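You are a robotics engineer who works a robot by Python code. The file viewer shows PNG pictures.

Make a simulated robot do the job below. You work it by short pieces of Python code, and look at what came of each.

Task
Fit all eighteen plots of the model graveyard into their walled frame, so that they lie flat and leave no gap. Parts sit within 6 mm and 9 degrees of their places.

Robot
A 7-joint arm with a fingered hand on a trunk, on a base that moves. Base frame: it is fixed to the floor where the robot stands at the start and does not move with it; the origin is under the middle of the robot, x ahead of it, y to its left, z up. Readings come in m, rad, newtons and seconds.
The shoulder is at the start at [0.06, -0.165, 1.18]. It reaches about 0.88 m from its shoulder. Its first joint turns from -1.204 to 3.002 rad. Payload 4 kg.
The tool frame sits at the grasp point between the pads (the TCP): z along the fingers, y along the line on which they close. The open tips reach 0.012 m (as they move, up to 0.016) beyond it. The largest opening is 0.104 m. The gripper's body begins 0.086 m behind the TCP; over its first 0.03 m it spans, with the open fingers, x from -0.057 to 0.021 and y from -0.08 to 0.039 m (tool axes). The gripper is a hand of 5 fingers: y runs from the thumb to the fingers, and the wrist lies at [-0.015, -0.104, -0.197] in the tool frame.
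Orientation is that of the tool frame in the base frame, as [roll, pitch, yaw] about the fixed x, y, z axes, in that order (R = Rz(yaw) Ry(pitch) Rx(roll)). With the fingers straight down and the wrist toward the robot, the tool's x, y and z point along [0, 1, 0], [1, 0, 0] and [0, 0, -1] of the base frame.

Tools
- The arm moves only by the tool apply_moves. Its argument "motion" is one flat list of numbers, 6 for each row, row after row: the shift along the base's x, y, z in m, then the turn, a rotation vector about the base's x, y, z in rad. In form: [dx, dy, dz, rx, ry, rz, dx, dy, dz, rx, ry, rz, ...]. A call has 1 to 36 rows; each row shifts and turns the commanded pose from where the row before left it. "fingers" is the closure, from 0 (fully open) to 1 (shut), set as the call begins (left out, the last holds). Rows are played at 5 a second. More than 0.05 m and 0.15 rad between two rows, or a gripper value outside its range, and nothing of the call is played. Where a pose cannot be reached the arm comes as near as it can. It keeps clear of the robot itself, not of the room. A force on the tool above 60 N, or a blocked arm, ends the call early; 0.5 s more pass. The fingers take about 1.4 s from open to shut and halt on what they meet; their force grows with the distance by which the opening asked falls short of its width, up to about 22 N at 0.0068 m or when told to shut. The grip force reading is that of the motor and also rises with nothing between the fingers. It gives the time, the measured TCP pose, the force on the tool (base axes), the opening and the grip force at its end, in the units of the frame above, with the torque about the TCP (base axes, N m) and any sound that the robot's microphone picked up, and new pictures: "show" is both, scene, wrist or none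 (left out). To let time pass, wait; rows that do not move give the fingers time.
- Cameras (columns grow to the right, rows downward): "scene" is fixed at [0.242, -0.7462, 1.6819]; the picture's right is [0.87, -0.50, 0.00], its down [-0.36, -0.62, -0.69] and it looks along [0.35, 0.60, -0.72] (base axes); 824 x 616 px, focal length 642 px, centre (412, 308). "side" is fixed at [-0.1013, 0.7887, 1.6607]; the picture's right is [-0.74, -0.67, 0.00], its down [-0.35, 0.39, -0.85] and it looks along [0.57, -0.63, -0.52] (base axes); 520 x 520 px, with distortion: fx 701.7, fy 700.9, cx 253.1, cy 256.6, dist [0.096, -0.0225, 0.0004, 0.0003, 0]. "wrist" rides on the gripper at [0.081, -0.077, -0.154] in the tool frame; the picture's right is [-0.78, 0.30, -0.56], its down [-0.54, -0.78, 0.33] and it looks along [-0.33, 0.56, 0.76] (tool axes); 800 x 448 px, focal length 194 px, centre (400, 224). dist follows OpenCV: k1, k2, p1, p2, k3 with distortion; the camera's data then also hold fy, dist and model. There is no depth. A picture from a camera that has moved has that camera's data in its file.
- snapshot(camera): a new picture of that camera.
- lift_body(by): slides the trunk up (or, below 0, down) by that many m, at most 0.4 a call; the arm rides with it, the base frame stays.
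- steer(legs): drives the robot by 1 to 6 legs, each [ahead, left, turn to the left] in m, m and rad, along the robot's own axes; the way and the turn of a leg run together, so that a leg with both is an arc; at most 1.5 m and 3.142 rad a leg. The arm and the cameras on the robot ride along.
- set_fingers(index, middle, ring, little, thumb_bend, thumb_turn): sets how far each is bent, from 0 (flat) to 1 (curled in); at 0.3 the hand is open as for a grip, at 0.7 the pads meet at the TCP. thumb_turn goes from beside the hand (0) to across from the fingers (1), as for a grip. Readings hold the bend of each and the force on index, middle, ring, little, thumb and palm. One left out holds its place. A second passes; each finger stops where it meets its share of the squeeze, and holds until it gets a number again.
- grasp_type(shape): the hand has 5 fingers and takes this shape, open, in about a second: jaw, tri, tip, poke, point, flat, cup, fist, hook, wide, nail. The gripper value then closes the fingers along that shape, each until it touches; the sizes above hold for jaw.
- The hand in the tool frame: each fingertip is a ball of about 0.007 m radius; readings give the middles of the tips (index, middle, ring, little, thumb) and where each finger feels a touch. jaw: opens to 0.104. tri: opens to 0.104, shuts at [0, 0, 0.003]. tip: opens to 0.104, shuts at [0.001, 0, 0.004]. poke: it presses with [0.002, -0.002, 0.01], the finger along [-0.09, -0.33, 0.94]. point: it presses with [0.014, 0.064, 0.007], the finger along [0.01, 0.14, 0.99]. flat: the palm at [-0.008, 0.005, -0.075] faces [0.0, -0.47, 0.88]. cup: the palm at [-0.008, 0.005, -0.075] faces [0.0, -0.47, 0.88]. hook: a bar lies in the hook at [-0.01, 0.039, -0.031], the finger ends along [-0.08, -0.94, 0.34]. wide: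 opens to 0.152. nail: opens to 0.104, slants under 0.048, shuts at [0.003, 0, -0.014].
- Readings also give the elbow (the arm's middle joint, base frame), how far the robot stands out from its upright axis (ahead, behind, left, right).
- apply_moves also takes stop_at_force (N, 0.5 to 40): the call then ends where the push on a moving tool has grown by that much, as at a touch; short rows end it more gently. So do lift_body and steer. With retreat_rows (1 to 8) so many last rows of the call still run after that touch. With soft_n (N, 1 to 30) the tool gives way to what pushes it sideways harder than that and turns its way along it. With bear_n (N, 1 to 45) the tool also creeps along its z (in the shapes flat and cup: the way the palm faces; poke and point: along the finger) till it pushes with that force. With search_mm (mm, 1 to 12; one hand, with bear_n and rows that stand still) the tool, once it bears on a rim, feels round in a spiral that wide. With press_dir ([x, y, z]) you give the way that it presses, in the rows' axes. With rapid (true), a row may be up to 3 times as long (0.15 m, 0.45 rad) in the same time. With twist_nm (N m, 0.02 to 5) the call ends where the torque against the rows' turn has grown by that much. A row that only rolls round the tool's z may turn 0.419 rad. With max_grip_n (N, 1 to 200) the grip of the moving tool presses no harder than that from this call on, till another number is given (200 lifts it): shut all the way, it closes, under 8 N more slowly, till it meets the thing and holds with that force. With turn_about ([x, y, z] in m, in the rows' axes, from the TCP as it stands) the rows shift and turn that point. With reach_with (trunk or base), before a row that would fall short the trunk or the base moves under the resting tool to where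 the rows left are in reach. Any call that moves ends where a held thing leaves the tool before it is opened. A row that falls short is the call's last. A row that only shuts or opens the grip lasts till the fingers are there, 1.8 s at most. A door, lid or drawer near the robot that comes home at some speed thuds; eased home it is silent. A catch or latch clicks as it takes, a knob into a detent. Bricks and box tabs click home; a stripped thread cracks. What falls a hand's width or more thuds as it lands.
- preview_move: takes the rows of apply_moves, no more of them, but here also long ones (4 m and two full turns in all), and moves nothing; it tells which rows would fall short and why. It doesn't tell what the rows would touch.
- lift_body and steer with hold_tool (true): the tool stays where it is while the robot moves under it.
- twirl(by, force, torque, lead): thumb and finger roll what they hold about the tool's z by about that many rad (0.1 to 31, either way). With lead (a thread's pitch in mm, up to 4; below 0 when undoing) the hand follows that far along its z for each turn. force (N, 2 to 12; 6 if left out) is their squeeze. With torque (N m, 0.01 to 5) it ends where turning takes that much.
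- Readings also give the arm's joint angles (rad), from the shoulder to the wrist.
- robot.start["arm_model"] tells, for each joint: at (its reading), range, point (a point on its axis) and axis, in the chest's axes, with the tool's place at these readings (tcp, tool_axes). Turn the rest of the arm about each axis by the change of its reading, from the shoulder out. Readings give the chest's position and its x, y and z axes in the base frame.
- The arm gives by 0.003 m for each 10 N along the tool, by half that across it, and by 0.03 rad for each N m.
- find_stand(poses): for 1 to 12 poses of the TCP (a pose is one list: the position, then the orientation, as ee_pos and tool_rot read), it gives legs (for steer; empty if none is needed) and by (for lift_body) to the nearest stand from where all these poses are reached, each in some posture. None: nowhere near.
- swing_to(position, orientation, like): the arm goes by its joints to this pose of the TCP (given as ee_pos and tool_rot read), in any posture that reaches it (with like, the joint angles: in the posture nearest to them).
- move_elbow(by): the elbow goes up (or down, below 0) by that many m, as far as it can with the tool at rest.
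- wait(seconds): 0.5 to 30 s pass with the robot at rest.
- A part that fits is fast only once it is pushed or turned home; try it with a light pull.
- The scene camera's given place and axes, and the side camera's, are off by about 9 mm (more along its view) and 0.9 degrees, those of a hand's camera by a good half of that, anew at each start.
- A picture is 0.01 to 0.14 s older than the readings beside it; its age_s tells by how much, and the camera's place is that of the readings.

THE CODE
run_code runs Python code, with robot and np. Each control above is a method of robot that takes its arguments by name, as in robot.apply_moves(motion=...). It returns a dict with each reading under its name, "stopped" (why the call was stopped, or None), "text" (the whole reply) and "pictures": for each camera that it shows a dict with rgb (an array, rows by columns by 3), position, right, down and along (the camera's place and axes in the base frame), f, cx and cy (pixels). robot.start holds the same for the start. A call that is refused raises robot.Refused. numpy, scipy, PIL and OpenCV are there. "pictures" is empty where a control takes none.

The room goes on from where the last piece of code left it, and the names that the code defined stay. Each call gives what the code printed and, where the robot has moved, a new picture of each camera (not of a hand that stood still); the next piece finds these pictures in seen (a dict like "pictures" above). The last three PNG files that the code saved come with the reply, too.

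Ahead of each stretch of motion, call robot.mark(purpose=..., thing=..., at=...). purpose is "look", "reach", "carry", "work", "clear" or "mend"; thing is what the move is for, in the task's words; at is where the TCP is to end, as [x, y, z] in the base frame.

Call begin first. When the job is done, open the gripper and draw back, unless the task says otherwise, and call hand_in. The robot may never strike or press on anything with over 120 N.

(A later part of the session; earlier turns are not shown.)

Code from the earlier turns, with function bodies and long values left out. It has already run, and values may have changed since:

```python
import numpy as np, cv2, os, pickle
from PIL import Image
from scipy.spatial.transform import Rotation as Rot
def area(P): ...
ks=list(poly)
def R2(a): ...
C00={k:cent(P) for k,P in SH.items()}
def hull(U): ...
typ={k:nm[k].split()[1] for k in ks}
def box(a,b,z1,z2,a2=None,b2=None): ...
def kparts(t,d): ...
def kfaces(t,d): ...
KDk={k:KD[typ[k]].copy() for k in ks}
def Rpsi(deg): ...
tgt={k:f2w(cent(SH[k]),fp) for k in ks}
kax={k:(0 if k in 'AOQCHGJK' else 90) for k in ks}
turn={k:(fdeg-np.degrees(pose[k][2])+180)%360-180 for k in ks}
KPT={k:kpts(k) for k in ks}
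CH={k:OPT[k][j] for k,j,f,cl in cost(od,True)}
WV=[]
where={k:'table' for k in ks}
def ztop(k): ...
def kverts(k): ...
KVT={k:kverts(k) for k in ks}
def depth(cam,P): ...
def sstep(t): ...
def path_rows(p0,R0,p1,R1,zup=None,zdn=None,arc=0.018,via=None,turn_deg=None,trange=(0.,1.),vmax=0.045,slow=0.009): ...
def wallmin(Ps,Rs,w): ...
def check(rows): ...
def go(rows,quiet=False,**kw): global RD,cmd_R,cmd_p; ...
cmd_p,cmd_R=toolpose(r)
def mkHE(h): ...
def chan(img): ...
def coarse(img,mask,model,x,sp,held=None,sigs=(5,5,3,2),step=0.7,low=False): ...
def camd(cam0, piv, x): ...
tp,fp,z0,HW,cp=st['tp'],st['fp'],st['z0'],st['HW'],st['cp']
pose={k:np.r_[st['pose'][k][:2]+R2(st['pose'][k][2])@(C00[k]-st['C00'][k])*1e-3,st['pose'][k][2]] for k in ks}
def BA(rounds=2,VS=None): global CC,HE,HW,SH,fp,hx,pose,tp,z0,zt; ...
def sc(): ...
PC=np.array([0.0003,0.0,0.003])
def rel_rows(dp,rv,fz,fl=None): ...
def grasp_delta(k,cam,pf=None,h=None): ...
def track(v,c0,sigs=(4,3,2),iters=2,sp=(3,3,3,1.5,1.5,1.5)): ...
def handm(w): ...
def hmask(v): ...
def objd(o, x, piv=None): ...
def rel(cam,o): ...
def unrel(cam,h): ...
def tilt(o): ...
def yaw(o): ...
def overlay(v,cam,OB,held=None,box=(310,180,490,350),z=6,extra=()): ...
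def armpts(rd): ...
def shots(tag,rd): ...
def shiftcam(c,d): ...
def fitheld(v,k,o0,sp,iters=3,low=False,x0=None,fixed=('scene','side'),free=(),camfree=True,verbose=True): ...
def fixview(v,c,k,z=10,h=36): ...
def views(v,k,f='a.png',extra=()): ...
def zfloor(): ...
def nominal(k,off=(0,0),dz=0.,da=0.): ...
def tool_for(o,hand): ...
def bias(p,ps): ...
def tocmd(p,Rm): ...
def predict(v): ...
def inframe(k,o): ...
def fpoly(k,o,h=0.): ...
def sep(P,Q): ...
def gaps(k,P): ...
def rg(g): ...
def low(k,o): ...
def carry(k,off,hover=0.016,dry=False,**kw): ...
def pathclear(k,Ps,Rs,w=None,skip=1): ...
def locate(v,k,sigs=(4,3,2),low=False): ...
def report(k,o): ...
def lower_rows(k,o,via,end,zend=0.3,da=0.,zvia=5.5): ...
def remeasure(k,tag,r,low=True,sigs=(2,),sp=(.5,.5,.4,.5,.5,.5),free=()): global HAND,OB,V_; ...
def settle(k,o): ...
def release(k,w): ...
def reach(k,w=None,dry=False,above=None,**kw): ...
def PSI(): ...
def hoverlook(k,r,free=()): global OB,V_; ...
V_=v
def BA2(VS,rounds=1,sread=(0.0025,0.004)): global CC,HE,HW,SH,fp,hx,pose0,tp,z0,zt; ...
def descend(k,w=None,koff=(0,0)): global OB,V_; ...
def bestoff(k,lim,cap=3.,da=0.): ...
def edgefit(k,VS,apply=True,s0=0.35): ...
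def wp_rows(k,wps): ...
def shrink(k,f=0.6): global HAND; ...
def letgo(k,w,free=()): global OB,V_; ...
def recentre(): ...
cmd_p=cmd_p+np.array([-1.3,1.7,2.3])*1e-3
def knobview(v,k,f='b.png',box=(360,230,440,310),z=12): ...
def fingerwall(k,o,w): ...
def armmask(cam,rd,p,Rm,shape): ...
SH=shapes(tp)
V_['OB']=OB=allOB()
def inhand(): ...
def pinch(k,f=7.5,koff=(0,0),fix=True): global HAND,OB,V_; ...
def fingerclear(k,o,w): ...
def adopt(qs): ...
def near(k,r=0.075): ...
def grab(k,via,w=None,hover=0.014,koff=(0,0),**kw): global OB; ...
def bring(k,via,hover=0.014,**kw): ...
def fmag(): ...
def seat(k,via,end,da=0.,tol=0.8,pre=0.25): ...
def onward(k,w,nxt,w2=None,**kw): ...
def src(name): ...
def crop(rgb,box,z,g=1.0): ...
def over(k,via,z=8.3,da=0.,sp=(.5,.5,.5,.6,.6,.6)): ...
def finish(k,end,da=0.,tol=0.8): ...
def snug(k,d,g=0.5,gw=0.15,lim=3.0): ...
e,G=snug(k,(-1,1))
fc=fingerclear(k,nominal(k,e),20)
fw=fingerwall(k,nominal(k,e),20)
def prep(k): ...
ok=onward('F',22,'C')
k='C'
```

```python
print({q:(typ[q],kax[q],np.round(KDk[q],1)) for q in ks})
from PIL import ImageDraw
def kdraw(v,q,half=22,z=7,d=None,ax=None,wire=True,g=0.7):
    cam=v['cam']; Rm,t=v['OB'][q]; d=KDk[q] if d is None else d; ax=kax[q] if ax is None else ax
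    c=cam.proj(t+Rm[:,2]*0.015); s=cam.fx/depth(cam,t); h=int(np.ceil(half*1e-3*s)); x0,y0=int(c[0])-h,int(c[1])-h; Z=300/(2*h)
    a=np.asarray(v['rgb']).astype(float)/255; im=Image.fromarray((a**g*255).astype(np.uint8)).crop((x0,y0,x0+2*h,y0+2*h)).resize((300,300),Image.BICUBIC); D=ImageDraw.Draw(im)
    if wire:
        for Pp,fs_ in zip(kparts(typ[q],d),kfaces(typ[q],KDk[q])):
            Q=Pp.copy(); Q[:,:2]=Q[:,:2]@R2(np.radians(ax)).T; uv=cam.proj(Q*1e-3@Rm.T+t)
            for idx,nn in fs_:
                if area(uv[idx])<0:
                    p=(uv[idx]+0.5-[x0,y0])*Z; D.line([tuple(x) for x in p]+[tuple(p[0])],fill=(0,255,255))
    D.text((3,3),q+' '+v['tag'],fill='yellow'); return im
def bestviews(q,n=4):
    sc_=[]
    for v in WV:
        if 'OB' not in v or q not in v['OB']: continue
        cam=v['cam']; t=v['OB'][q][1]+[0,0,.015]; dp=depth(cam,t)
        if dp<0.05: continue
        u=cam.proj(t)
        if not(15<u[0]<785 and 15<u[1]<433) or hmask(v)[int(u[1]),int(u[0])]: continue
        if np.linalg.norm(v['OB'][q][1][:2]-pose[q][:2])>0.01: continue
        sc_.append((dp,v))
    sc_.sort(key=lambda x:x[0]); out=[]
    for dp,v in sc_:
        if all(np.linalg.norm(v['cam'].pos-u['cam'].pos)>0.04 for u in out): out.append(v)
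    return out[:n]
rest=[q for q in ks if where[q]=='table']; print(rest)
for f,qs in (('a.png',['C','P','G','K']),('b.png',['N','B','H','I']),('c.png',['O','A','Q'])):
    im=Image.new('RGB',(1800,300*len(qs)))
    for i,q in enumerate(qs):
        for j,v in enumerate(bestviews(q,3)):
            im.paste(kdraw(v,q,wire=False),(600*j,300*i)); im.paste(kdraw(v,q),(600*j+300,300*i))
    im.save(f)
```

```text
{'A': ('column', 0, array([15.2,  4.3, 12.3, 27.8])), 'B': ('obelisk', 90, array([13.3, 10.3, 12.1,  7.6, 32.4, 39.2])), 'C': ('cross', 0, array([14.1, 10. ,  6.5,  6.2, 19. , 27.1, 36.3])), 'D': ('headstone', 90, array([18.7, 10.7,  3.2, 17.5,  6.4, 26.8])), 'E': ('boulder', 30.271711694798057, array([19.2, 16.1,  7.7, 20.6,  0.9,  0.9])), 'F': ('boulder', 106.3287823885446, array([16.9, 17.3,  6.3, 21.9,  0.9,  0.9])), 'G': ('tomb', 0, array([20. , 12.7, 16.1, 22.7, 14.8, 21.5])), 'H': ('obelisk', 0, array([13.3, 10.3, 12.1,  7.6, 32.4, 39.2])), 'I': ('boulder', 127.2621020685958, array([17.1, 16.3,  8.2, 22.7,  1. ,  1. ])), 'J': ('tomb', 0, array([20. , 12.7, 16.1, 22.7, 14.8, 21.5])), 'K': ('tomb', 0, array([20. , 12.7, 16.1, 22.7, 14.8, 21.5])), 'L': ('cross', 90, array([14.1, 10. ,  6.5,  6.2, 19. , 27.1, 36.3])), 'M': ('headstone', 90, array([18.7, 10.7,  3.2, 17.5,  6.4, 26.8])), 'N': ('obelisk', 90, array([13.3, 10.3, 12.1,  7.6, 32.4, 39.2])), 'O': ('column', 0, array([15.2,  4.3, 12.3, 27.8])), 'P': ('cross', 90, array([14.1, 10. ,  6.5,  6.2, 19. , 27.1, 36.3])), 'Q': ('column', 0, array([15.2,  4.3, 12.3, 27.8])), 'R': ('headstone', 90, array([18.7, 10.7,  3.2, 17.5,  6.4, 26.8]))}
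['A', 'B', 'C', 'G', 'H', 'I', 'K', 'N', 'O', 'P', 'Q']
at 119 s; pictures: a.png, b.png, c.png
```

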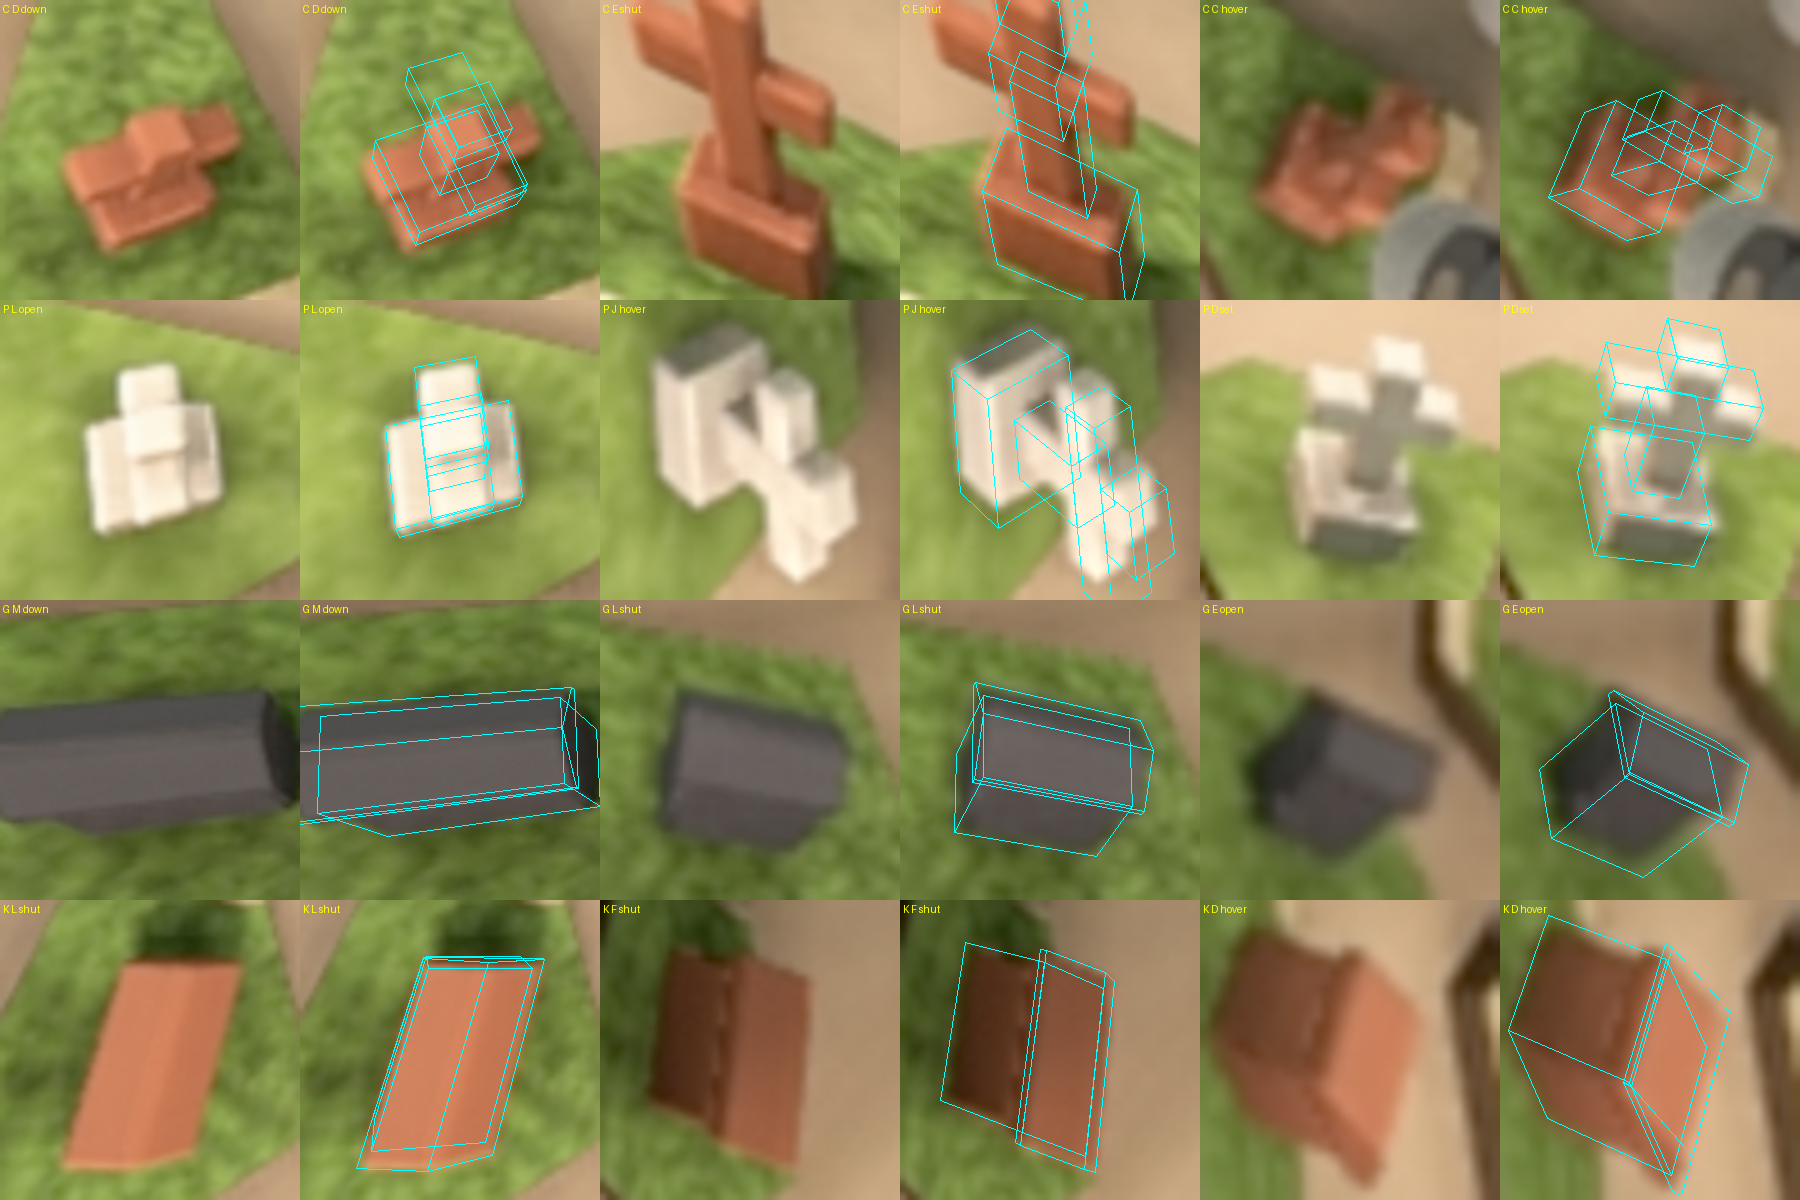

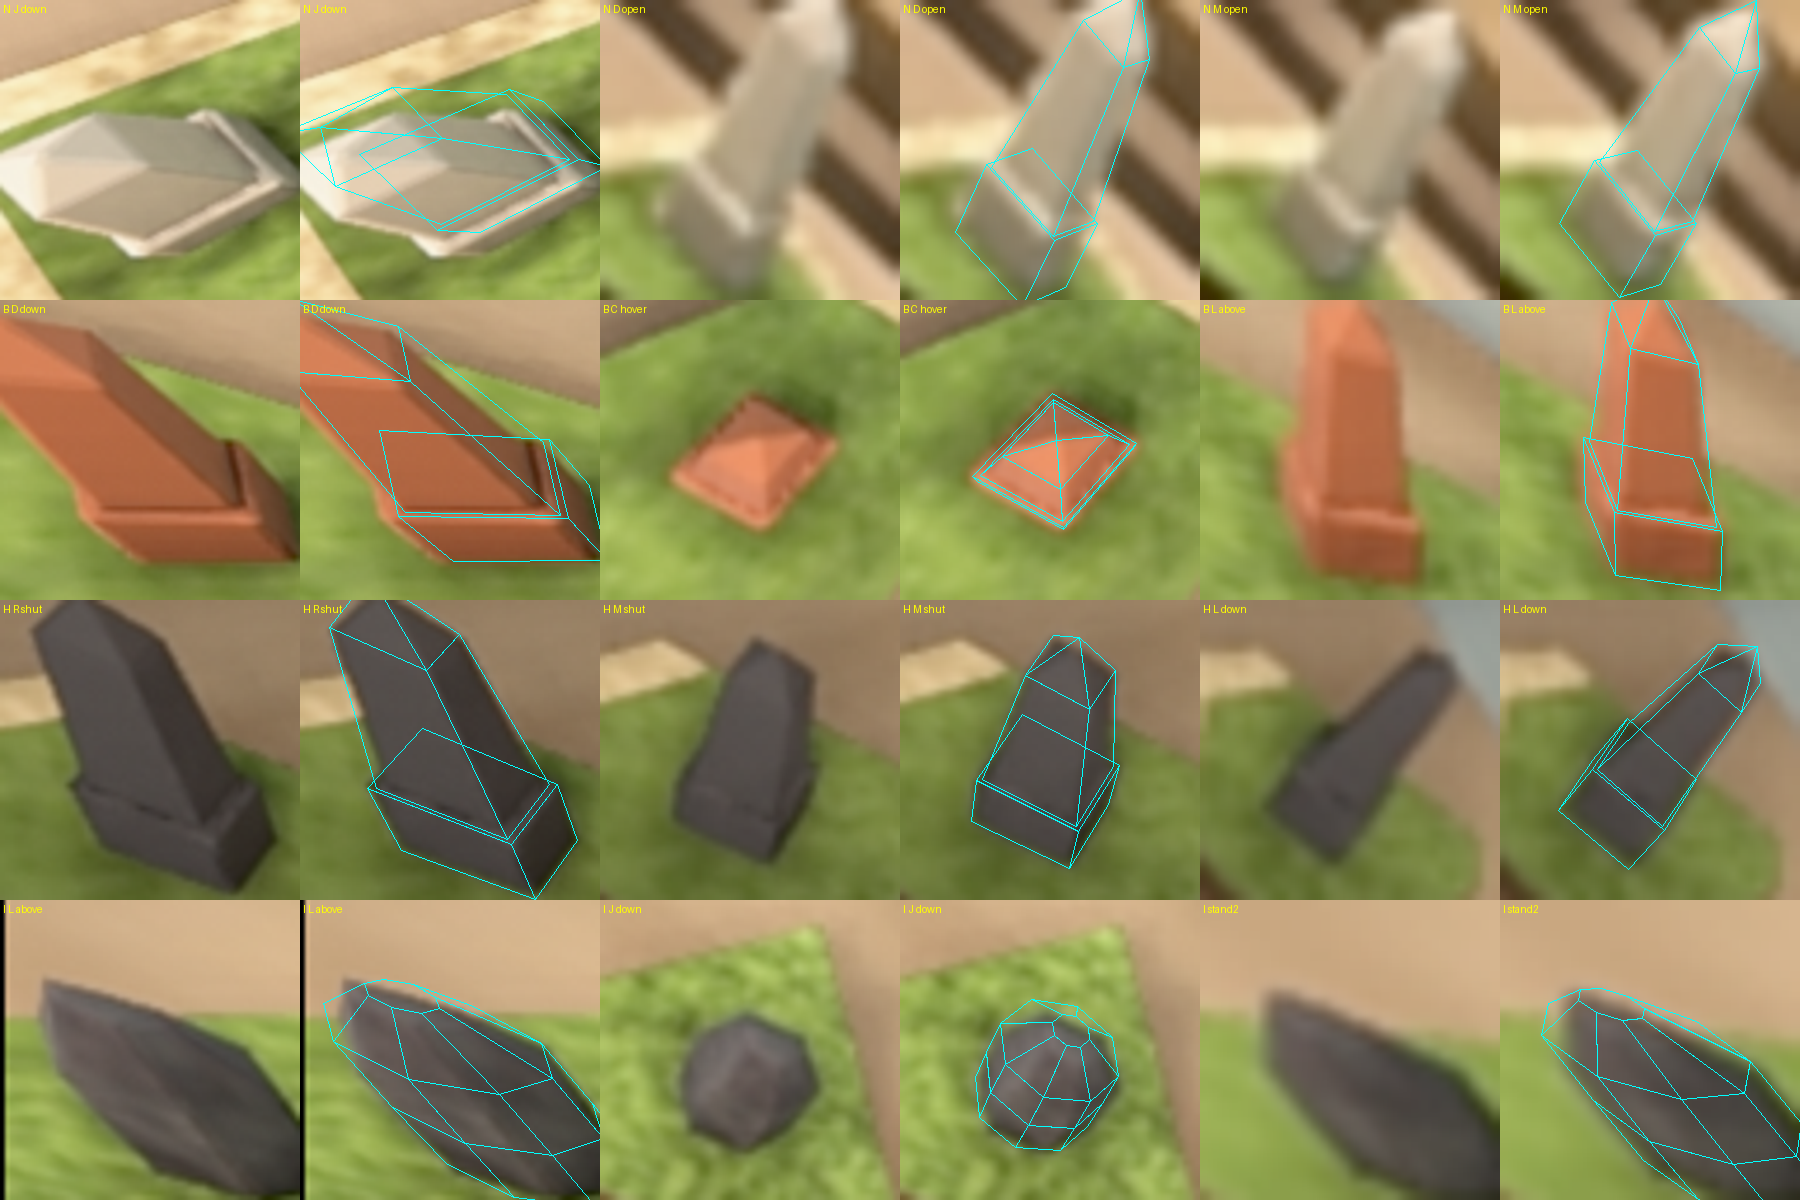

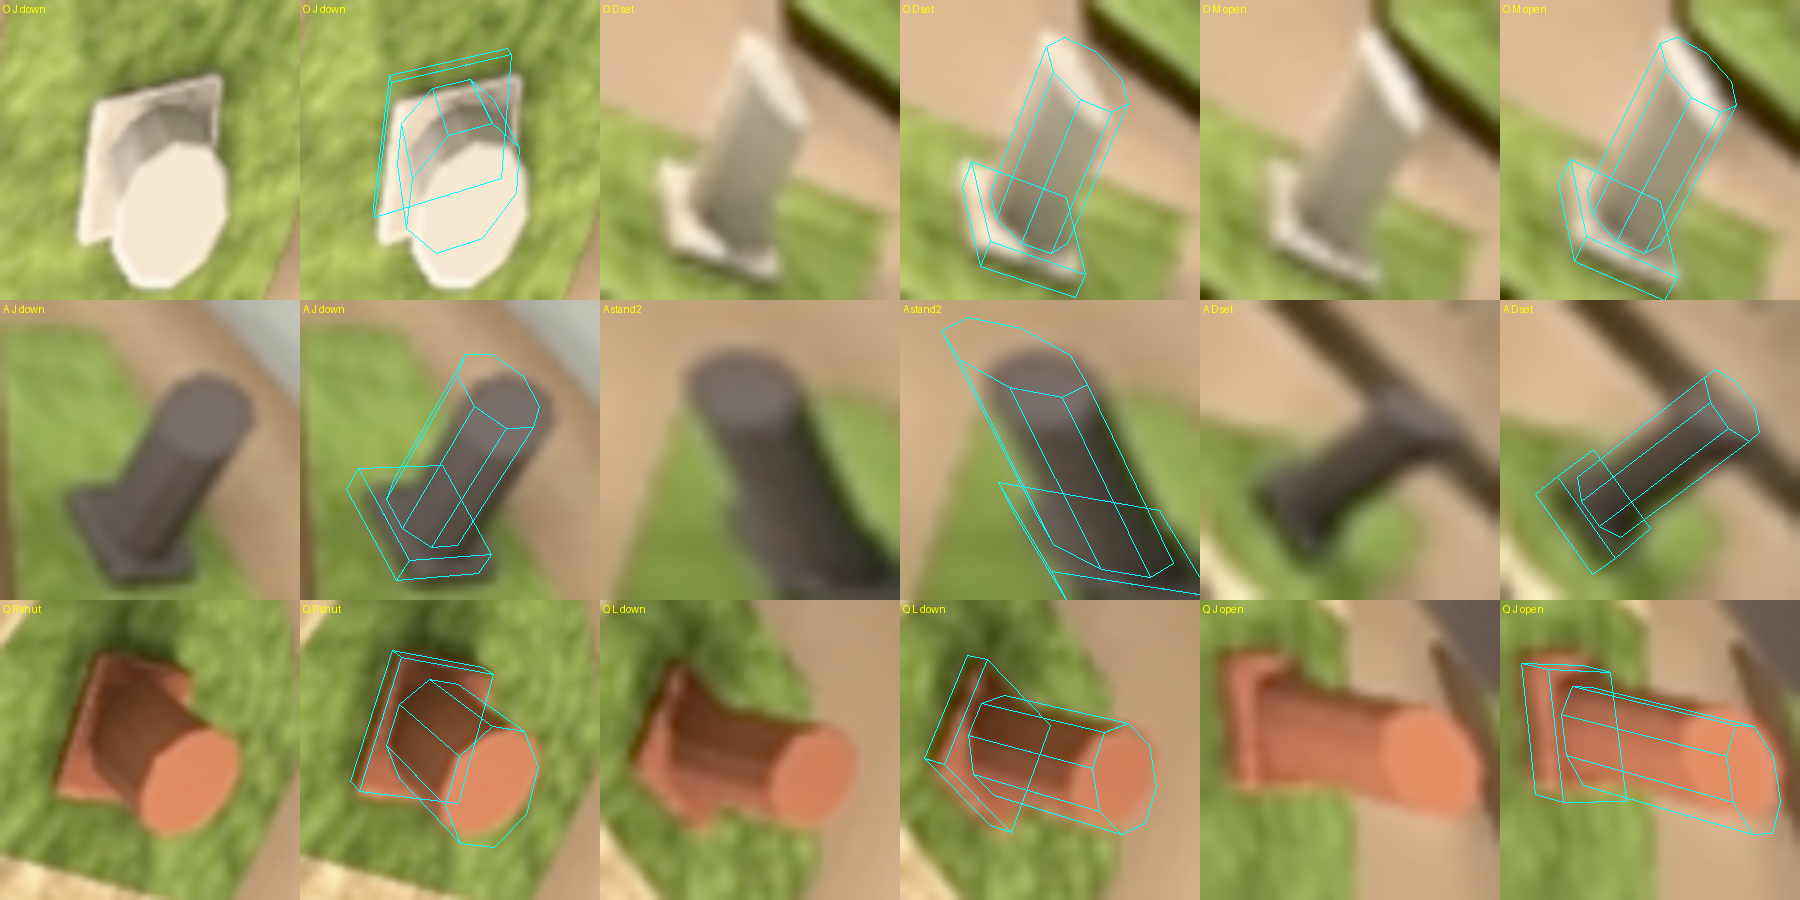

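```python
kax['C']=90
from scipy.optimize import minimize
def sil(v,q,d,dx,box_,Z=4):
    cam=v['cam']; Rm,t=v['OB'][q]; x0,y0,x1,y1=box_; m=np.zeros(((y1-y0)*Z,(x1-x0)*Z),np.uint8)
    for Pp in kparts(typ[q],d):
        Q=Pp.copy(); Q[:,:2]=Q[:,:2]@R2(np.radians(kax[q])).T+dx; uv=(cam.proj(Q*1e-3@Rm.T+t)+0.5-[x0,y0])*Z-0.5
        cv2.fillConvexPoly(m,(hull(uv)*16).round().astype(np.int32),255,shift=4,lineType=cv2.LINE_AA)
    return cv2.GaussianBlur(cv2.resize(m.astype(np.float32)/255,(x1-x0,y1-y0),interpolation=cv2.INTER_AREA),(0,0),0.8)
DAT=[]
for v in bestviews('C',7):
    if v['tag'].startswith('J'): continue
    cam=v['cam']; Rm,t=v['OB']['C']; uv=cam.proj(np.vstack([box(24,24,0,40)*1e-3])@Rm.T+t); b=(int(uv[:,0].min()),int(uv[:,1].min()),int(uv[:,0].max())+1,int(uv[:,1].max())+1)
    if b[0]<0 or b[1]<0 or b[2]>800 or b[3]>448: continue
    a=np.asarray(v['rgb'])[b[1]:b[3],b[0]:b[2]].astype(float)+3; red=np.clip((np.log(a[...,0]/a[...,1])-0.38)/0.25+0.0,0,1); w=(hmask(v)[b[1]:b[3],b[0]:b[2]]==0)
    DAT.append((v,b,red,w)); print(v['tag'],b)
def cst(x): return sum((((sil(v,'C',x[:7],x[7:9],b)-red)*w)**2).sum() for v,b,red,w in DAT)
x=np.r_[14,9,5.5,5.5,18.5,25,34,0,0]
r_=minimize(cst,x,method='Powell',options=dict(xtol=.05,ftol=1e-3)); print(r_.x.round(1),r_.fun,cst(x))
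im=Image.new('RGB',(1800,600))
for j,(v,b,red,w) in enumerate(DAT[:6]):
    im.paste(kdraw(v,'C',half=26,d=r_.x[:7]),(300*j,0)); im.paste(Image.fromarray((np.dstack([red,sil(v,'C',r_.x[:7],r_.x[7:],b),red])*255).astype(np.uint8)).resize((300,300)),(300*j,300))
im.save('a.png')
```

```text
D down (254, 207, 316, 270)
C hover (363, 247, 409, 285)
L above (331, 121, 369, 162)
stand (215, 73, 240, 109)
stand2 (220, 98, 241, 128)
start (245, 13, 265, 48)
[11.9 10.3 -3.6  5.1 17.6 24.3 33.1  1.1 -1.5] 124.41503159978298 347.80020268330367
at 119 s; pictures: a.png
```

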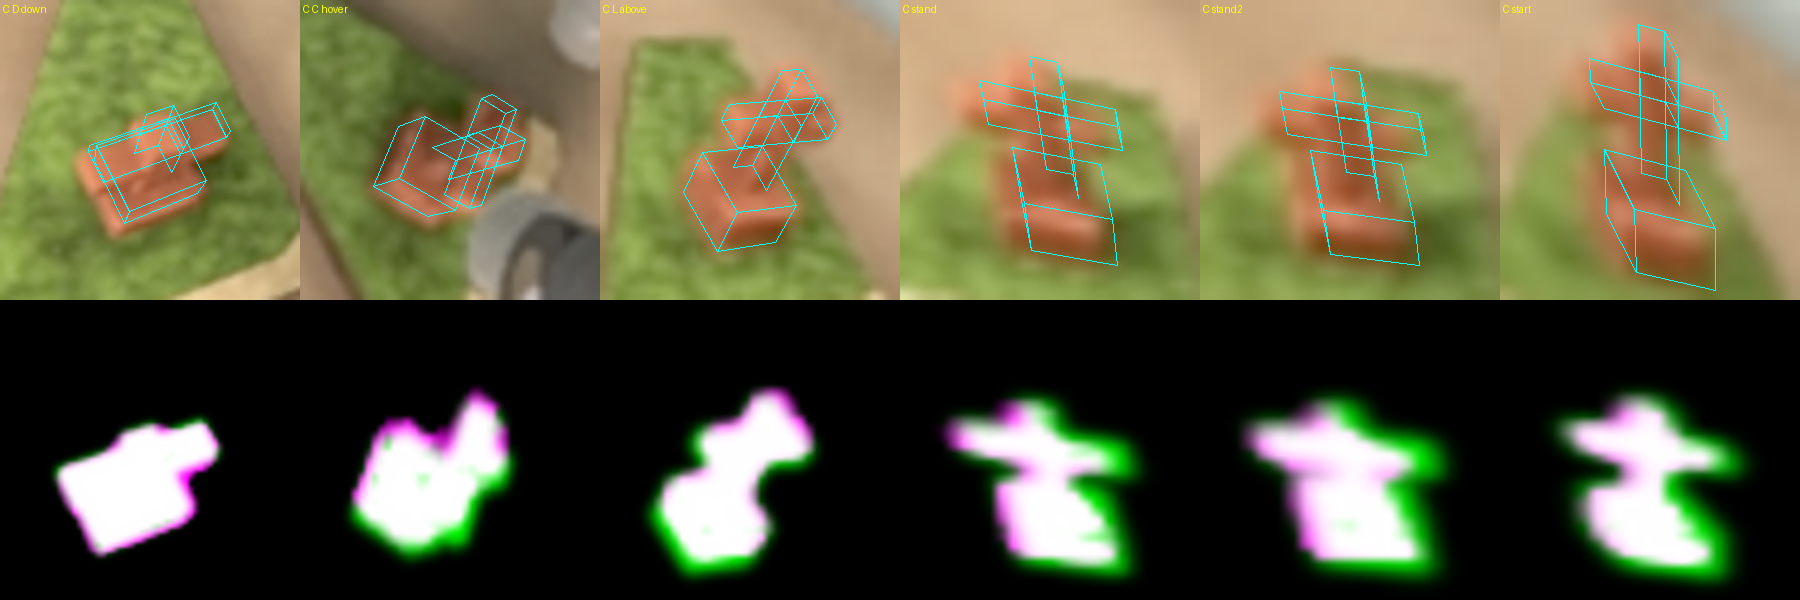

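```python
for q in 'CLP':
    KDk[q]=np.array([13.5,10,5.8,5.8,18.5,25.5,34.5]); KVT[q]=kverts(q)
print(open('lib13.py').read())
print(src('path_rows')[1]); print(src('pathclear')[1]); print(src('check')[1]); print(src('bias')[1],src('tocmd')[1])
print(turn, tgt if not isinstance(tgt,dict) else '')
print(type(KPT['C']),np.shape(KPT['C']))
for pf in (180,170,160):
    ps=np.degrees(pose['C'][2])+pf; ps=(ps+180)%360-180; R1=Rpsi(ps); p1=np.r_[pose['C'][:2],ztop('C')+.026]-R1@PC
    rows,Ps,Rs=path_rows(cmd_p,cmd_R,p1+[0,0,.018],R1,turn_deg=ps-PSI())
    R2_=Rpsi(np.degrees(fp[2])+pf); p2=nominal('C')[1]+[0,0,.026]-R2_@PC
    rows2,Ps2,Rs2=path_rows(p1,R1,p2,R2_,zup=0.93,zdn=0.93,turn_deg=np.degrees(fp[2])+pf-ps)
    print(pf,round(ps,1),len(rows),len(rows2),wallmin(Ps,Rs,22),wallmin(Ps2,Rs2,6),'|',check(np.vstack([rows,[[0,0,-.018,0,0,0]],rows2])))
```

```text
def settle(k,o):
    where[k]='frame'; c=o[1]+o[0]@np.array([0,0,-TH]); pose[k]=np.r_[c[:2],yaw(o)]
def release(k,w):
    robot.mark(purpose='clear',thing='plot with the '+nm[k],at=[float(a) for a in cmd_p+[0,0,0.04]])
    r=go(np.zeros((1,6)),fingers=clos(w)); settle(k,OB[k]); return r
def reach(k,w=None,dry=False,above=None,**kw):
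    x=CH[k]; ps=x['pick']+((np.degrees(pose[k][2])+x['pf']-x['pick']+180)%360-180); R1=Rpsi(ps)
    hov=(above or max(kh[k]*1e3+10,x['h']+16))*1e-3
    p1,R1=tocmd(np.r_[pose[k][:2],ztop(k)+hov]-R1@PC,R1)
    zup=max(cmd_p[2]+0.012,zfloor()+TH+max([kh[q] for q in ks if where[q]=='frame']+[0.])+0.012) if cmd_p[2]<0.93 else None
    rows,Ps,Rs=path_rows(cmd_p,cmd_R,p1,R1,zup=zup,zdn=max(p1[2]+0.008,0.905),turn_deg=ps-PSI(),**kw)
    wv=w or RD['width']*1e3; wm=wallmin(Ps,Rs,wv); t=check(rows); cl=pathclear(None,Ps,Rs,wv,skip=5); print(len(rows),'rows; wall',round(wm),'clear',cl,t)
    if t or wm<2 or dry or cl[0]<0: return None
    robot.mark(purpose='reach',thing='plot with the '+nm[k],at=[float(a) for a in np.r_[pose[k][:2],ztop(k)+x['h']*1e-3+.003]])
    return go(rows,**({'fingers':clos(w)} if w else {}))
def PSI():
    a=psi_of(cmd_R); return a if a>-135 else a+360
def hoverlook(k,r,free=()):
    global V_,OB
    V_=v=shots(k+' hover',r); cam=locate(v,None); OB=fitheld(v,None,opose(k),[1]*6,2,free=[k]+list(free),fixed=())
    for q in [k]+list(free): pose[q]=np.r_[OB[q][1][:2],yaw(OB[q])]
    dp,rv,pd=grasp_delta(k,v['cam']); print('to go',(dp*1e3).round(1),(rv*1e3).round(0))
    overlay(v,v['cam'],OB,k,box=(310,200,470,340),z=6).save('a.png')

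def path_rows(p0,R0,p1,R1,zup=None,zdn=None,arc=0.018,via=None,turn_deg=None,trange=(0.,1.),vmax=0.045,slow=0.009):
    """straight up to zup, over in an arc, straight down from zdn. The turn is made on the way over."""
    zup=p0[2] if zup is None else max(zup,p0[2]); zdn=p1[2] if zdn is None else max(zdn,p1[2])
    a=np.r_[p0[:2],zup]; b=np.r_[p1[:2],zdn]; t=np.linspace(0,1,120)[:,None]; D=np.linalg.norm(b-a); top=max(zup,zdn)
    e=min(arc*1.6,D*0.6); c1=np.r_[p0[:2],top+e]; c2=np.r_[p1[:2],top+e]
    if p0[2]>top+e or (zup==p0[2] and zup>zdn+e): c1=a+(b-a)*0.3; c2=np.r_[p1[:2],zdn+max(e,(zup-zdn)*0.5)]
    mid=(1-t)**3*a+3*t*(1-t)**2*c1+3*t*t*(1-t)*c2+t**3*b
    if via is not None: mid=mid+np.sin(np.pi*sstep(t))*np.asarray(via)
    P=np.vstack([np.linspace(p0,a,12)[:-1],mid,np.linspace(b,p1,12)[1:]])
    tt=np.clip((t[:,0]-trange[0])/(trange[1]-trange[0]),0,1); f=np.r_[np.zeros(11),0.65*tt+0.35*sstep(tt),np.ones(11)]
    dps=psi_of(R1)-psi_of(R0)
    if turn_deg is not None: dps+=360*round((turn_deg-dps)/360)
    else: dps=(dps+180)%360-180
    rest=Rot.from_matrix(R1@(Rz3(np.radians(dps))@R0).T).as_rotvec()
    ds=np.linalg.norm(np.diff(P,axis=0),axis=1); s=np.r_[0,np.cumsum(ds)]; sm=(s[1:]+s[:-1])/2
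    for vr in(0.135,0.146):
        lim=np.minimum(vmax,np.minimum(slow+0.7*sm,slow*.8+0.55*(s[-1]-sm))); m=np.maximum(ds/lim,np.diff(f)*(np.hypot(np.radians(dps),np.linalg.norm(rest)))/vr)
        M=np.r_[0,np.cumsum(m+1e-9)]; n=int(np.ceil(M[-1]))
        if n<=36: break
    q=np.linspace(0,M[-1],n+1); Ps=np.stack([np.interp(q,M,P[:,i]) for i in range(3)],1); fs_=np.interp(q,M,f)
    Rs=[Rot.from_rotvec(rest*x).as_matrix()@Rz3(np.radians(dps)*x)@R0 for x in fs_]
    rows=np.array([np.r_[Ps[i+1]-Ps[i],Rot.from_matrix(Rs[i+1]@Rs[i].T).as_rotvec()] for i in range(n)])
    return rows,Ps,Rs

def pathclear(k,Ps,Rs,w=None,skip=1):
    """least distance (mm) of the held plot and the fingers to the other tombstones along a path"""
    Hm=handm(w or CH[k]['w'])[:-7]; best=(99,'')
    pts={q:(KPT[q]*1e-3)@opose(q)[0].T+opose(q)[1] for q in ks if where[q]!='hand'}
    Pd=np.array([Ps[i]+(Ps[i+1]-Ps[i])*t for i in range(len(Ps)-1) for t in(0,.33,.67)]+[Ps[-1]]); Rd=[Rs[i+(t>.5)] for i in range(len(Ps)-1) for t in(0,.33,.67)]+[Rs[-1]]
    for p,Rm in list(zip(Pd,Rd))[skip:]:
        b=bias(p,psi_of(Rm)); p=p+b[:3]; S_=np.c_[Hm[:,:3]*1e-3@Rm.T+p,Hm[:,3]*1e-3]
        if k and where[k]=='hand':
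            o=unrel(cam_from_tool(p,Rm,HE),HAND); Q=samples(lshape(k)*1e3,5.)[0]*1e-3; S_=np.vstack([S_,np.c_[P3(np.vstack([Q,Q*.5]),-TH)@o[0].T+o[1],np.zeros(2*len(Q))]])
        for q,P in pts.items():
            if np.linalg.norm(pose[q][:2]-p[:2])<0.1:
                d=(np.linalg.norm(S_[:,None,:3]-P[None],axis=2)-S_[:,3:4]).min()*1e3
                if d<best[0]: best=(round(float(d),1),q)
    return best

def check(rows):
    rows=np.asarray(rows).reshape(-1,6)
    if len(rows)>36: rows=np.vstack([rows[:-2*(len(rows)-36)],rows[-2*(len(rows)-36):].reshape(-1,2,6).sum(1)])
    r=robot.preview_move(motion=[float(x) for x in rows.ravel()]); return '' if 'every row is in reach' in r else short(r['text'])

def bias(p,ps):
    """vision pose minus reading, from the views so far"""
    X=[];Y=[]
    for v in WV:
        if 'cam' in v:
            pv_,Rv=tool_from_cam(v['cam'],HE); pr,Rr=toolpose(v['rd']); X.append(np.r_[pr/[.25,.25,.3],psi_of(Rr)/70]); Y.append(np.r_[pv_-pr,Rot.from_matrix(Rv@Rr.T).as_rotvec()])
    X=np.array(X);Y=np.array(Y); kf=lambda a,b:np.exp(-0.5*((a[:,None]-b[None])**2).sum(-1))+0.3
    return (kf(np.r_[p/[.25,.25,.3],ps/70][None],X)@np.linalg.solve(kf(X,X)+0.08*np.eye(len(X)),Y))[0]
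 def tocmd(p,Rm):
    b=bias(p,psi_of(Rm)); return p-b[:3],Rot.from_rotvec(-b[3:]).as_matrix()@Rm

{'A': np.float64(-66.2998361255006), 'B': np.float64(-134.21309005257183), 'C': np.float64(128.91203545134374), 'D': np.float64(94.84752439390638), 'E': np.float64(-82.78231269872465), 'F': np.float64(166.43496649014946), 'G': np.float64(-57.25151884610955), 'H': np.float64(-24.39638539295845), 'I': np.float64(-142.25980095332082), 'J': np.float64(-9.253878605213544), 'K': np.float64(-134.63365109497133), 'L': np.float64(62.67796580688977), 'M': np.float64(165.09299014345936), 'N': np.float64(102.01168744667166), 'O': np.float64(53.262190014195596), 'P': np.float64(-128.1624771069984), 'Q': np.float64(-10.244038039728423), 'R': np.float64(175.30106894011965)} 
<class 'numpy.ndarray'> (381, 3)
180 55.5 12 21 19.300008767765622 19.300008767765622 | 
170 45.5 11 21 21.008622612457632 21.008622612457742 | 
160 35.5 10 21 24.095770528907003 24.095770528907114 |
at 119 s; pictures: scene, wrist, side
```

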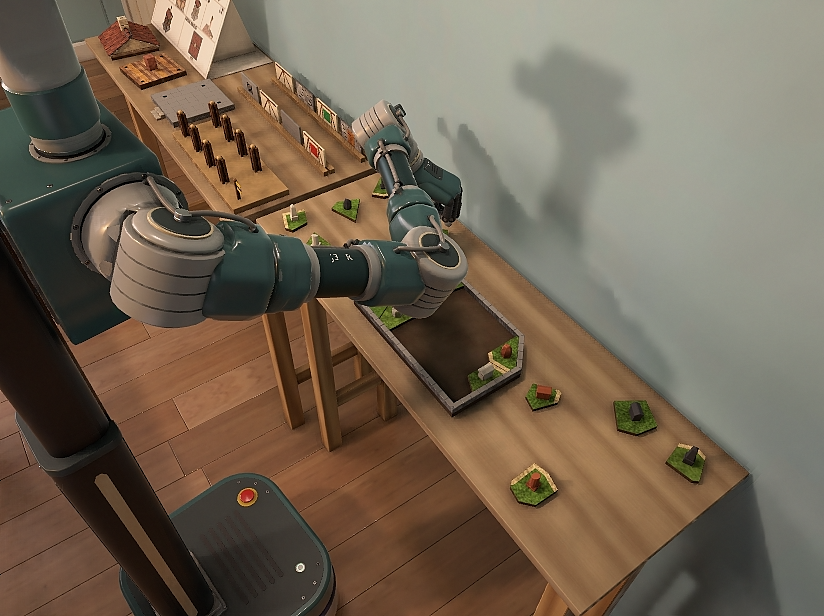

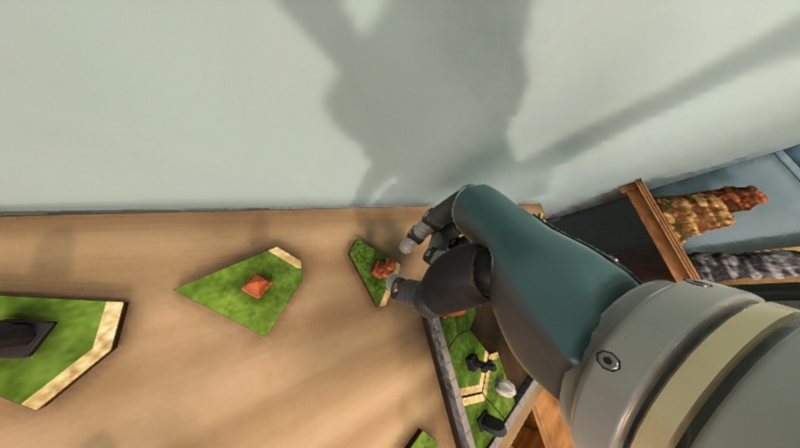

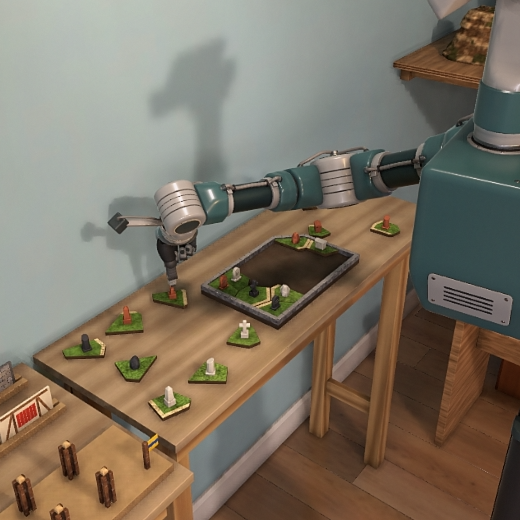

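```python
KPT['C']=np.c_[KPT['C'][:,:2]@R2(np.pi/2).T,KPT['C'][:,2]]
CH['C'].update(pf=180,pick=55.5,h=25.5); CH['P']['h']=25.5; turn['C']=np.degrees(fp[2])+180-55.5
ps=(np.degrees(pose['C'][2])+180+180)%360-180; R1=Rpsi(ps); p1,R1=tocmd(np.r_[pose['C'][:2],ztop('C')+.0255+.015]-R1@PC,R1)
n=11; s_=np.diff([0.65*t+0.35*sstep(t) for t in np.linspace(0,1,n+2)]); rv=Rot.from_matrix(R1@cmd_R.T).as_rotvec()
rows=np.array([np.r_[(p1-cmd_p)*a,rv*a] for a in s_]); print(np.linalg.norm(rows[:,3:],axis=1).max(),(p1-cmd_p)*1e3,check(rows))
if np.linalg.norm(rows[:,3:],axis=1).max()>0.149:
    s_=np.diff([0.75*t+0.25*sstep(t) for t in np.linspace(0,1,n+2)]); rows=np.array([np.r_[(p1-cmd_p)*a,rv*a] for a in s_])
robot.mark(purpose='reach',thing='plot with the red cross',at=[float(a) for a in np.r_[pose[k][:2],ztop(k)+.0285]])
r=go(rows); hoverlook(k,r); V_['OB']=OB; knobview(V_,k,'c.png')
```

```text
0.15351950923930843 [ 0.96444889 -0.06823303 -7.09677964] 
t122.4 p[0.7727 0.0688 0.9016] psi55.5 err[-1.2 -0.1 -1.9] [-4. -4.  0.] F[0.1, -1.1, -0.6] w22.7 g0.1 ff0.0,0.0,0.0,0.0 elb[ 0.58 -0.31  1.12] q[ 1.17  0.58 -1.37  1.57  1.09 -0.91  0.23] {"joints allow a turn about the tool's z of": [2.967, -1.745]}
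C hover fit 1.49 5.9 90 vision-reading [0.9 1.3 0.9] [-1.  1. -1.] vision-cmd [-0.3  1.1 -1. ]
C hover held d [0. 0. 0. 0. 0. 0.] sd [1. 1. 1. 1. 1. 1.] cam [-0.   0.  -0.   0.1 -0.1  0. ] {'rest': (0, 90, 1.6)} {'C': [-0.0, -0.0, -0.2]}
to go [  0.2  -0.4 -13.7] [ 5.  1. -6.]
at 122 s; pictures: scene, wrist, side, a.png, c.png
```

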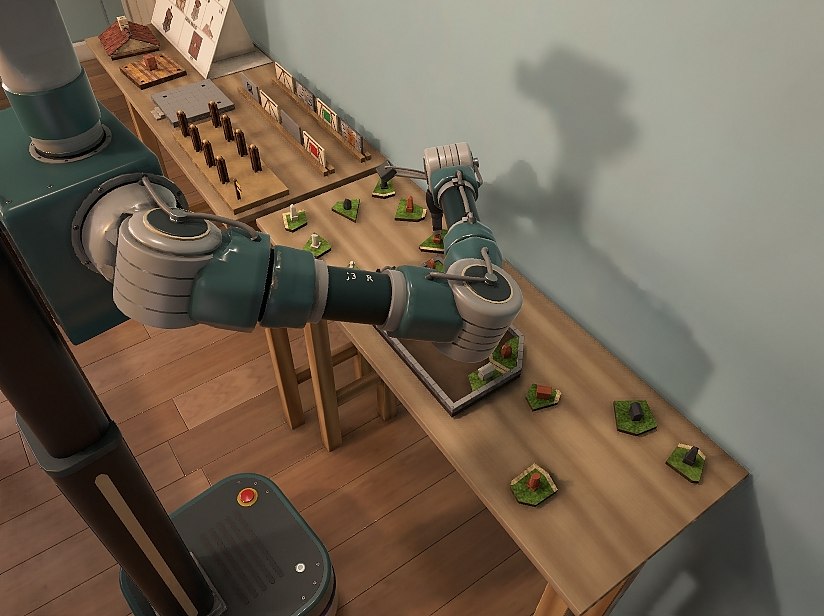

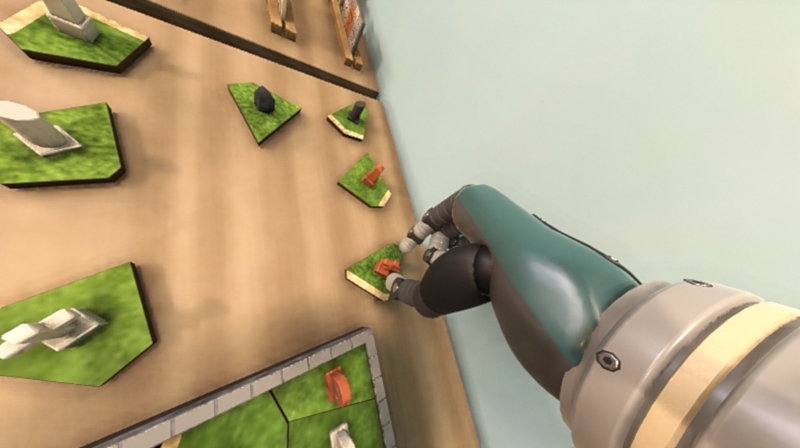

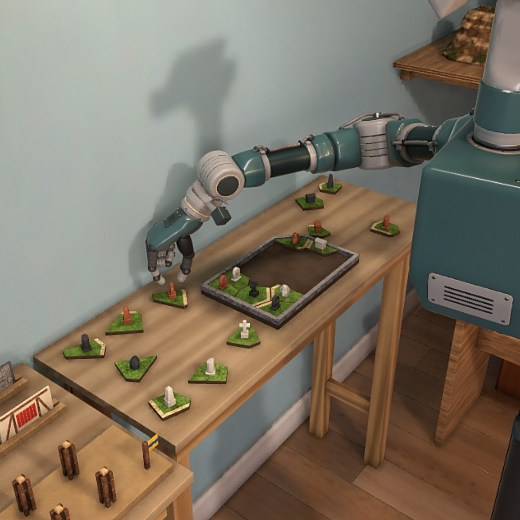

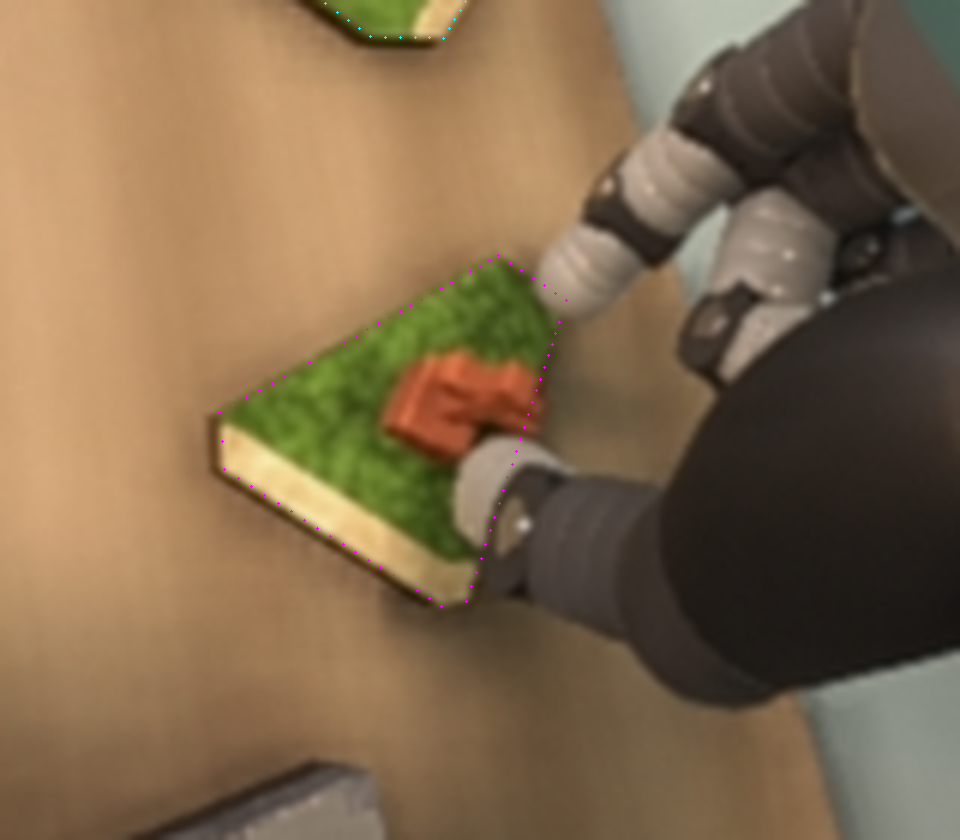

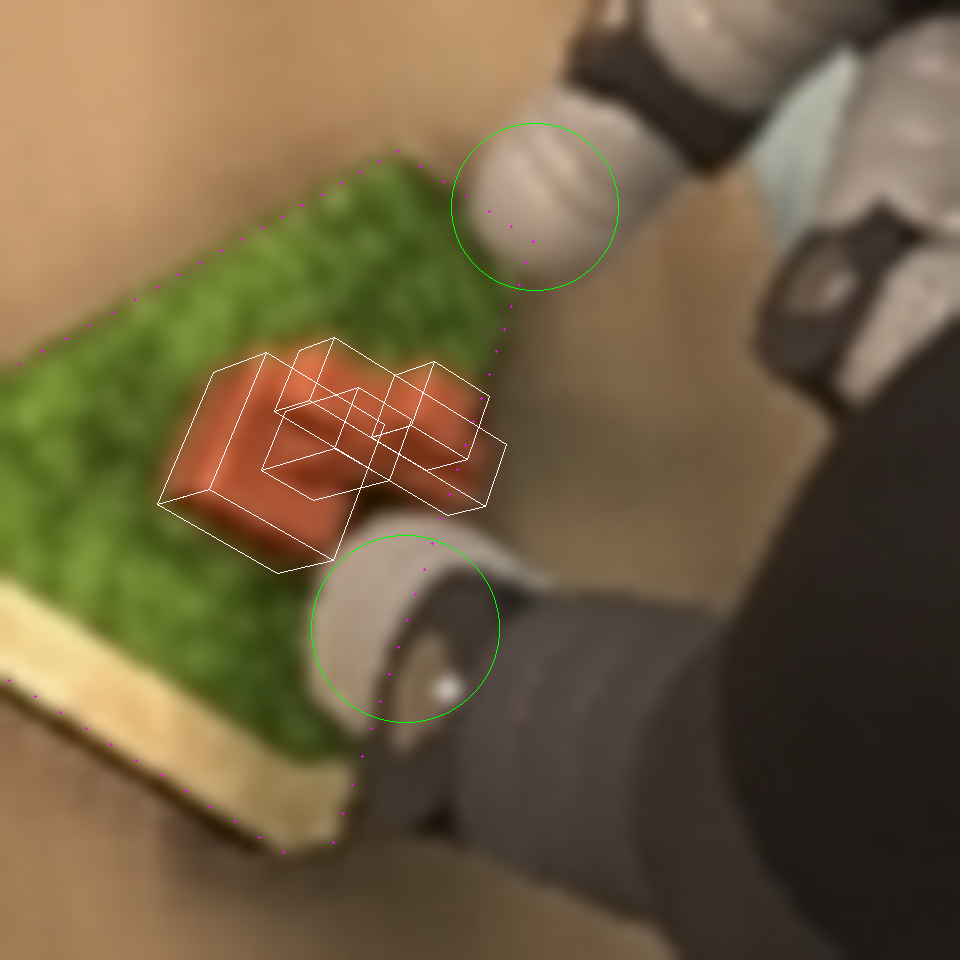

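```python
o=grab('C',(3.5,-3.5))
```

```text
t123.8 p[0.7726 0.0682 0.8883] psi55.3 err[-1.5 -0.3 -1.4] [-4. -5.  2.] F[0.0, -0.3, 0.9] w22.7 g0.0 ff0.0,0.0,0.0,0.1 elb[ 0.57 -0.31  1.11] q[ 1.14  0.58 -1.38  1.55  1.07 -0.88  0.23] {"joints allow a turn about the tool's z of": [2.967, -1.745]}
C down fit 1.29 5.9 82 vision-reading [ 0.4  1.  -0.2] [-1.  1. -2.] vision-cmd [-1.1  0.7 -1.6]
left to go, tool axes [-0.4  0.9 -0.6] [ 1.  1. -2.]
C edges [ 0.06 -0.07  0.07  0.08 -0.11  0.04] pose [-0.13  0.07  0.01]
t125.5 p[0.7742 0.0672 0.8899] psi55.3 err[-0.6 -1.9 -0.4] [-5. -6.  3.] F[-0.9, 0.1, -1.0] w1.6 g7.1 ff6.9,0.0,0.1,7.0 elb[ 0.57 -0.3   1.11] q[ 1.14  0.58 -1.37  1.55  1.08 -0.88  0.22] {'mean force': [-0.18, -0.23, 0.42], 'touch': [[0.0014, 0.002, 0.0034], None, None, None, [0.0004, -0.0048, 0.003]], "joints allow a turn about the tool's z of": [2.967, -1.745]}
C shut fit 1.86 6.9 76 vision-reading [ 0.3  1.7 -0.7] [-0.  1. -2.] vision-cmd [-0.3 -0.2 -1.2]
C shut held d [ 0.59 -1.7  -0.17 -0.6   0.13  2.06] sd [0.18 0.08 0.28 0.26 0.25 0.11] cam [-0.1  0.5 -0.2 -0.2 -0.1 -0. ] {'held': (9, 9, 0.5), 'rest': (0, 76, 1.3), 'scene': (0, 4, 0.2), 'side': (6, 13, 0.5)} {}
tilt [0.2 1.2] lowest corner over table -0.27 in hand [-0.3 -1.2 28.3] [0.0019, 0.007, 0.0033] [-0.0003, -0.0089, 0.0033]
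21 rows; wall 18 clear (17.2, 'F') 
t130.8 p[ 0.6178 -0.1189  0.9143] psi-179.3 err[-0.6 -2.1 -0.1] [7. 1. 0.] F[-0.6, 0.3, -1.9] w1.3 g7.4 ff7.6,0.1,0.1,7.5 elb[ 0.55 -0.37  1.14] q[ 1.19  0.79 -1.4   1.67  1.87 -1.82 -2.04] {'touch': [[0.0015, 0.0026, 0.0036], None, None, None, [0.0007, -0.0039, 0.0028]], "joints allow a turn about the tool's z of": [4.538, -1.396]}
C over fit 1.96 6.5 73 vision-reading [-0.6  1.6 -0.2] [ 0.  2. -1.] vision-cmd [-1.2 -0.5 -0.3]
C over held d [ 1.44 -1.37  0.17 -0.51 -1.56 -0.02] sd [0.13 0.16 0.28 0.31 0.25 0.1 ] cam [ 0.1 -0.   0.   0.   0.2  0. ] {'held': (9, 9, 0.8), 'rest': (0, 73, 2.0), 'side': (6, 17, 0.4)} {'F': [0.0, -0.6, -0.1]}
C off [ 3.59 -5.2 ] -0.03 tilt [-2.9  0.5] low 11.82 gaps {'w0': 4.6, 'F': 6.8}
[ 1.  -2.5 28.1] {'F': (array([-0.15, -0.25]), 0.09)}
at 131 s; pictures: scene, wrist, side, c.png, a.png, b.png
```

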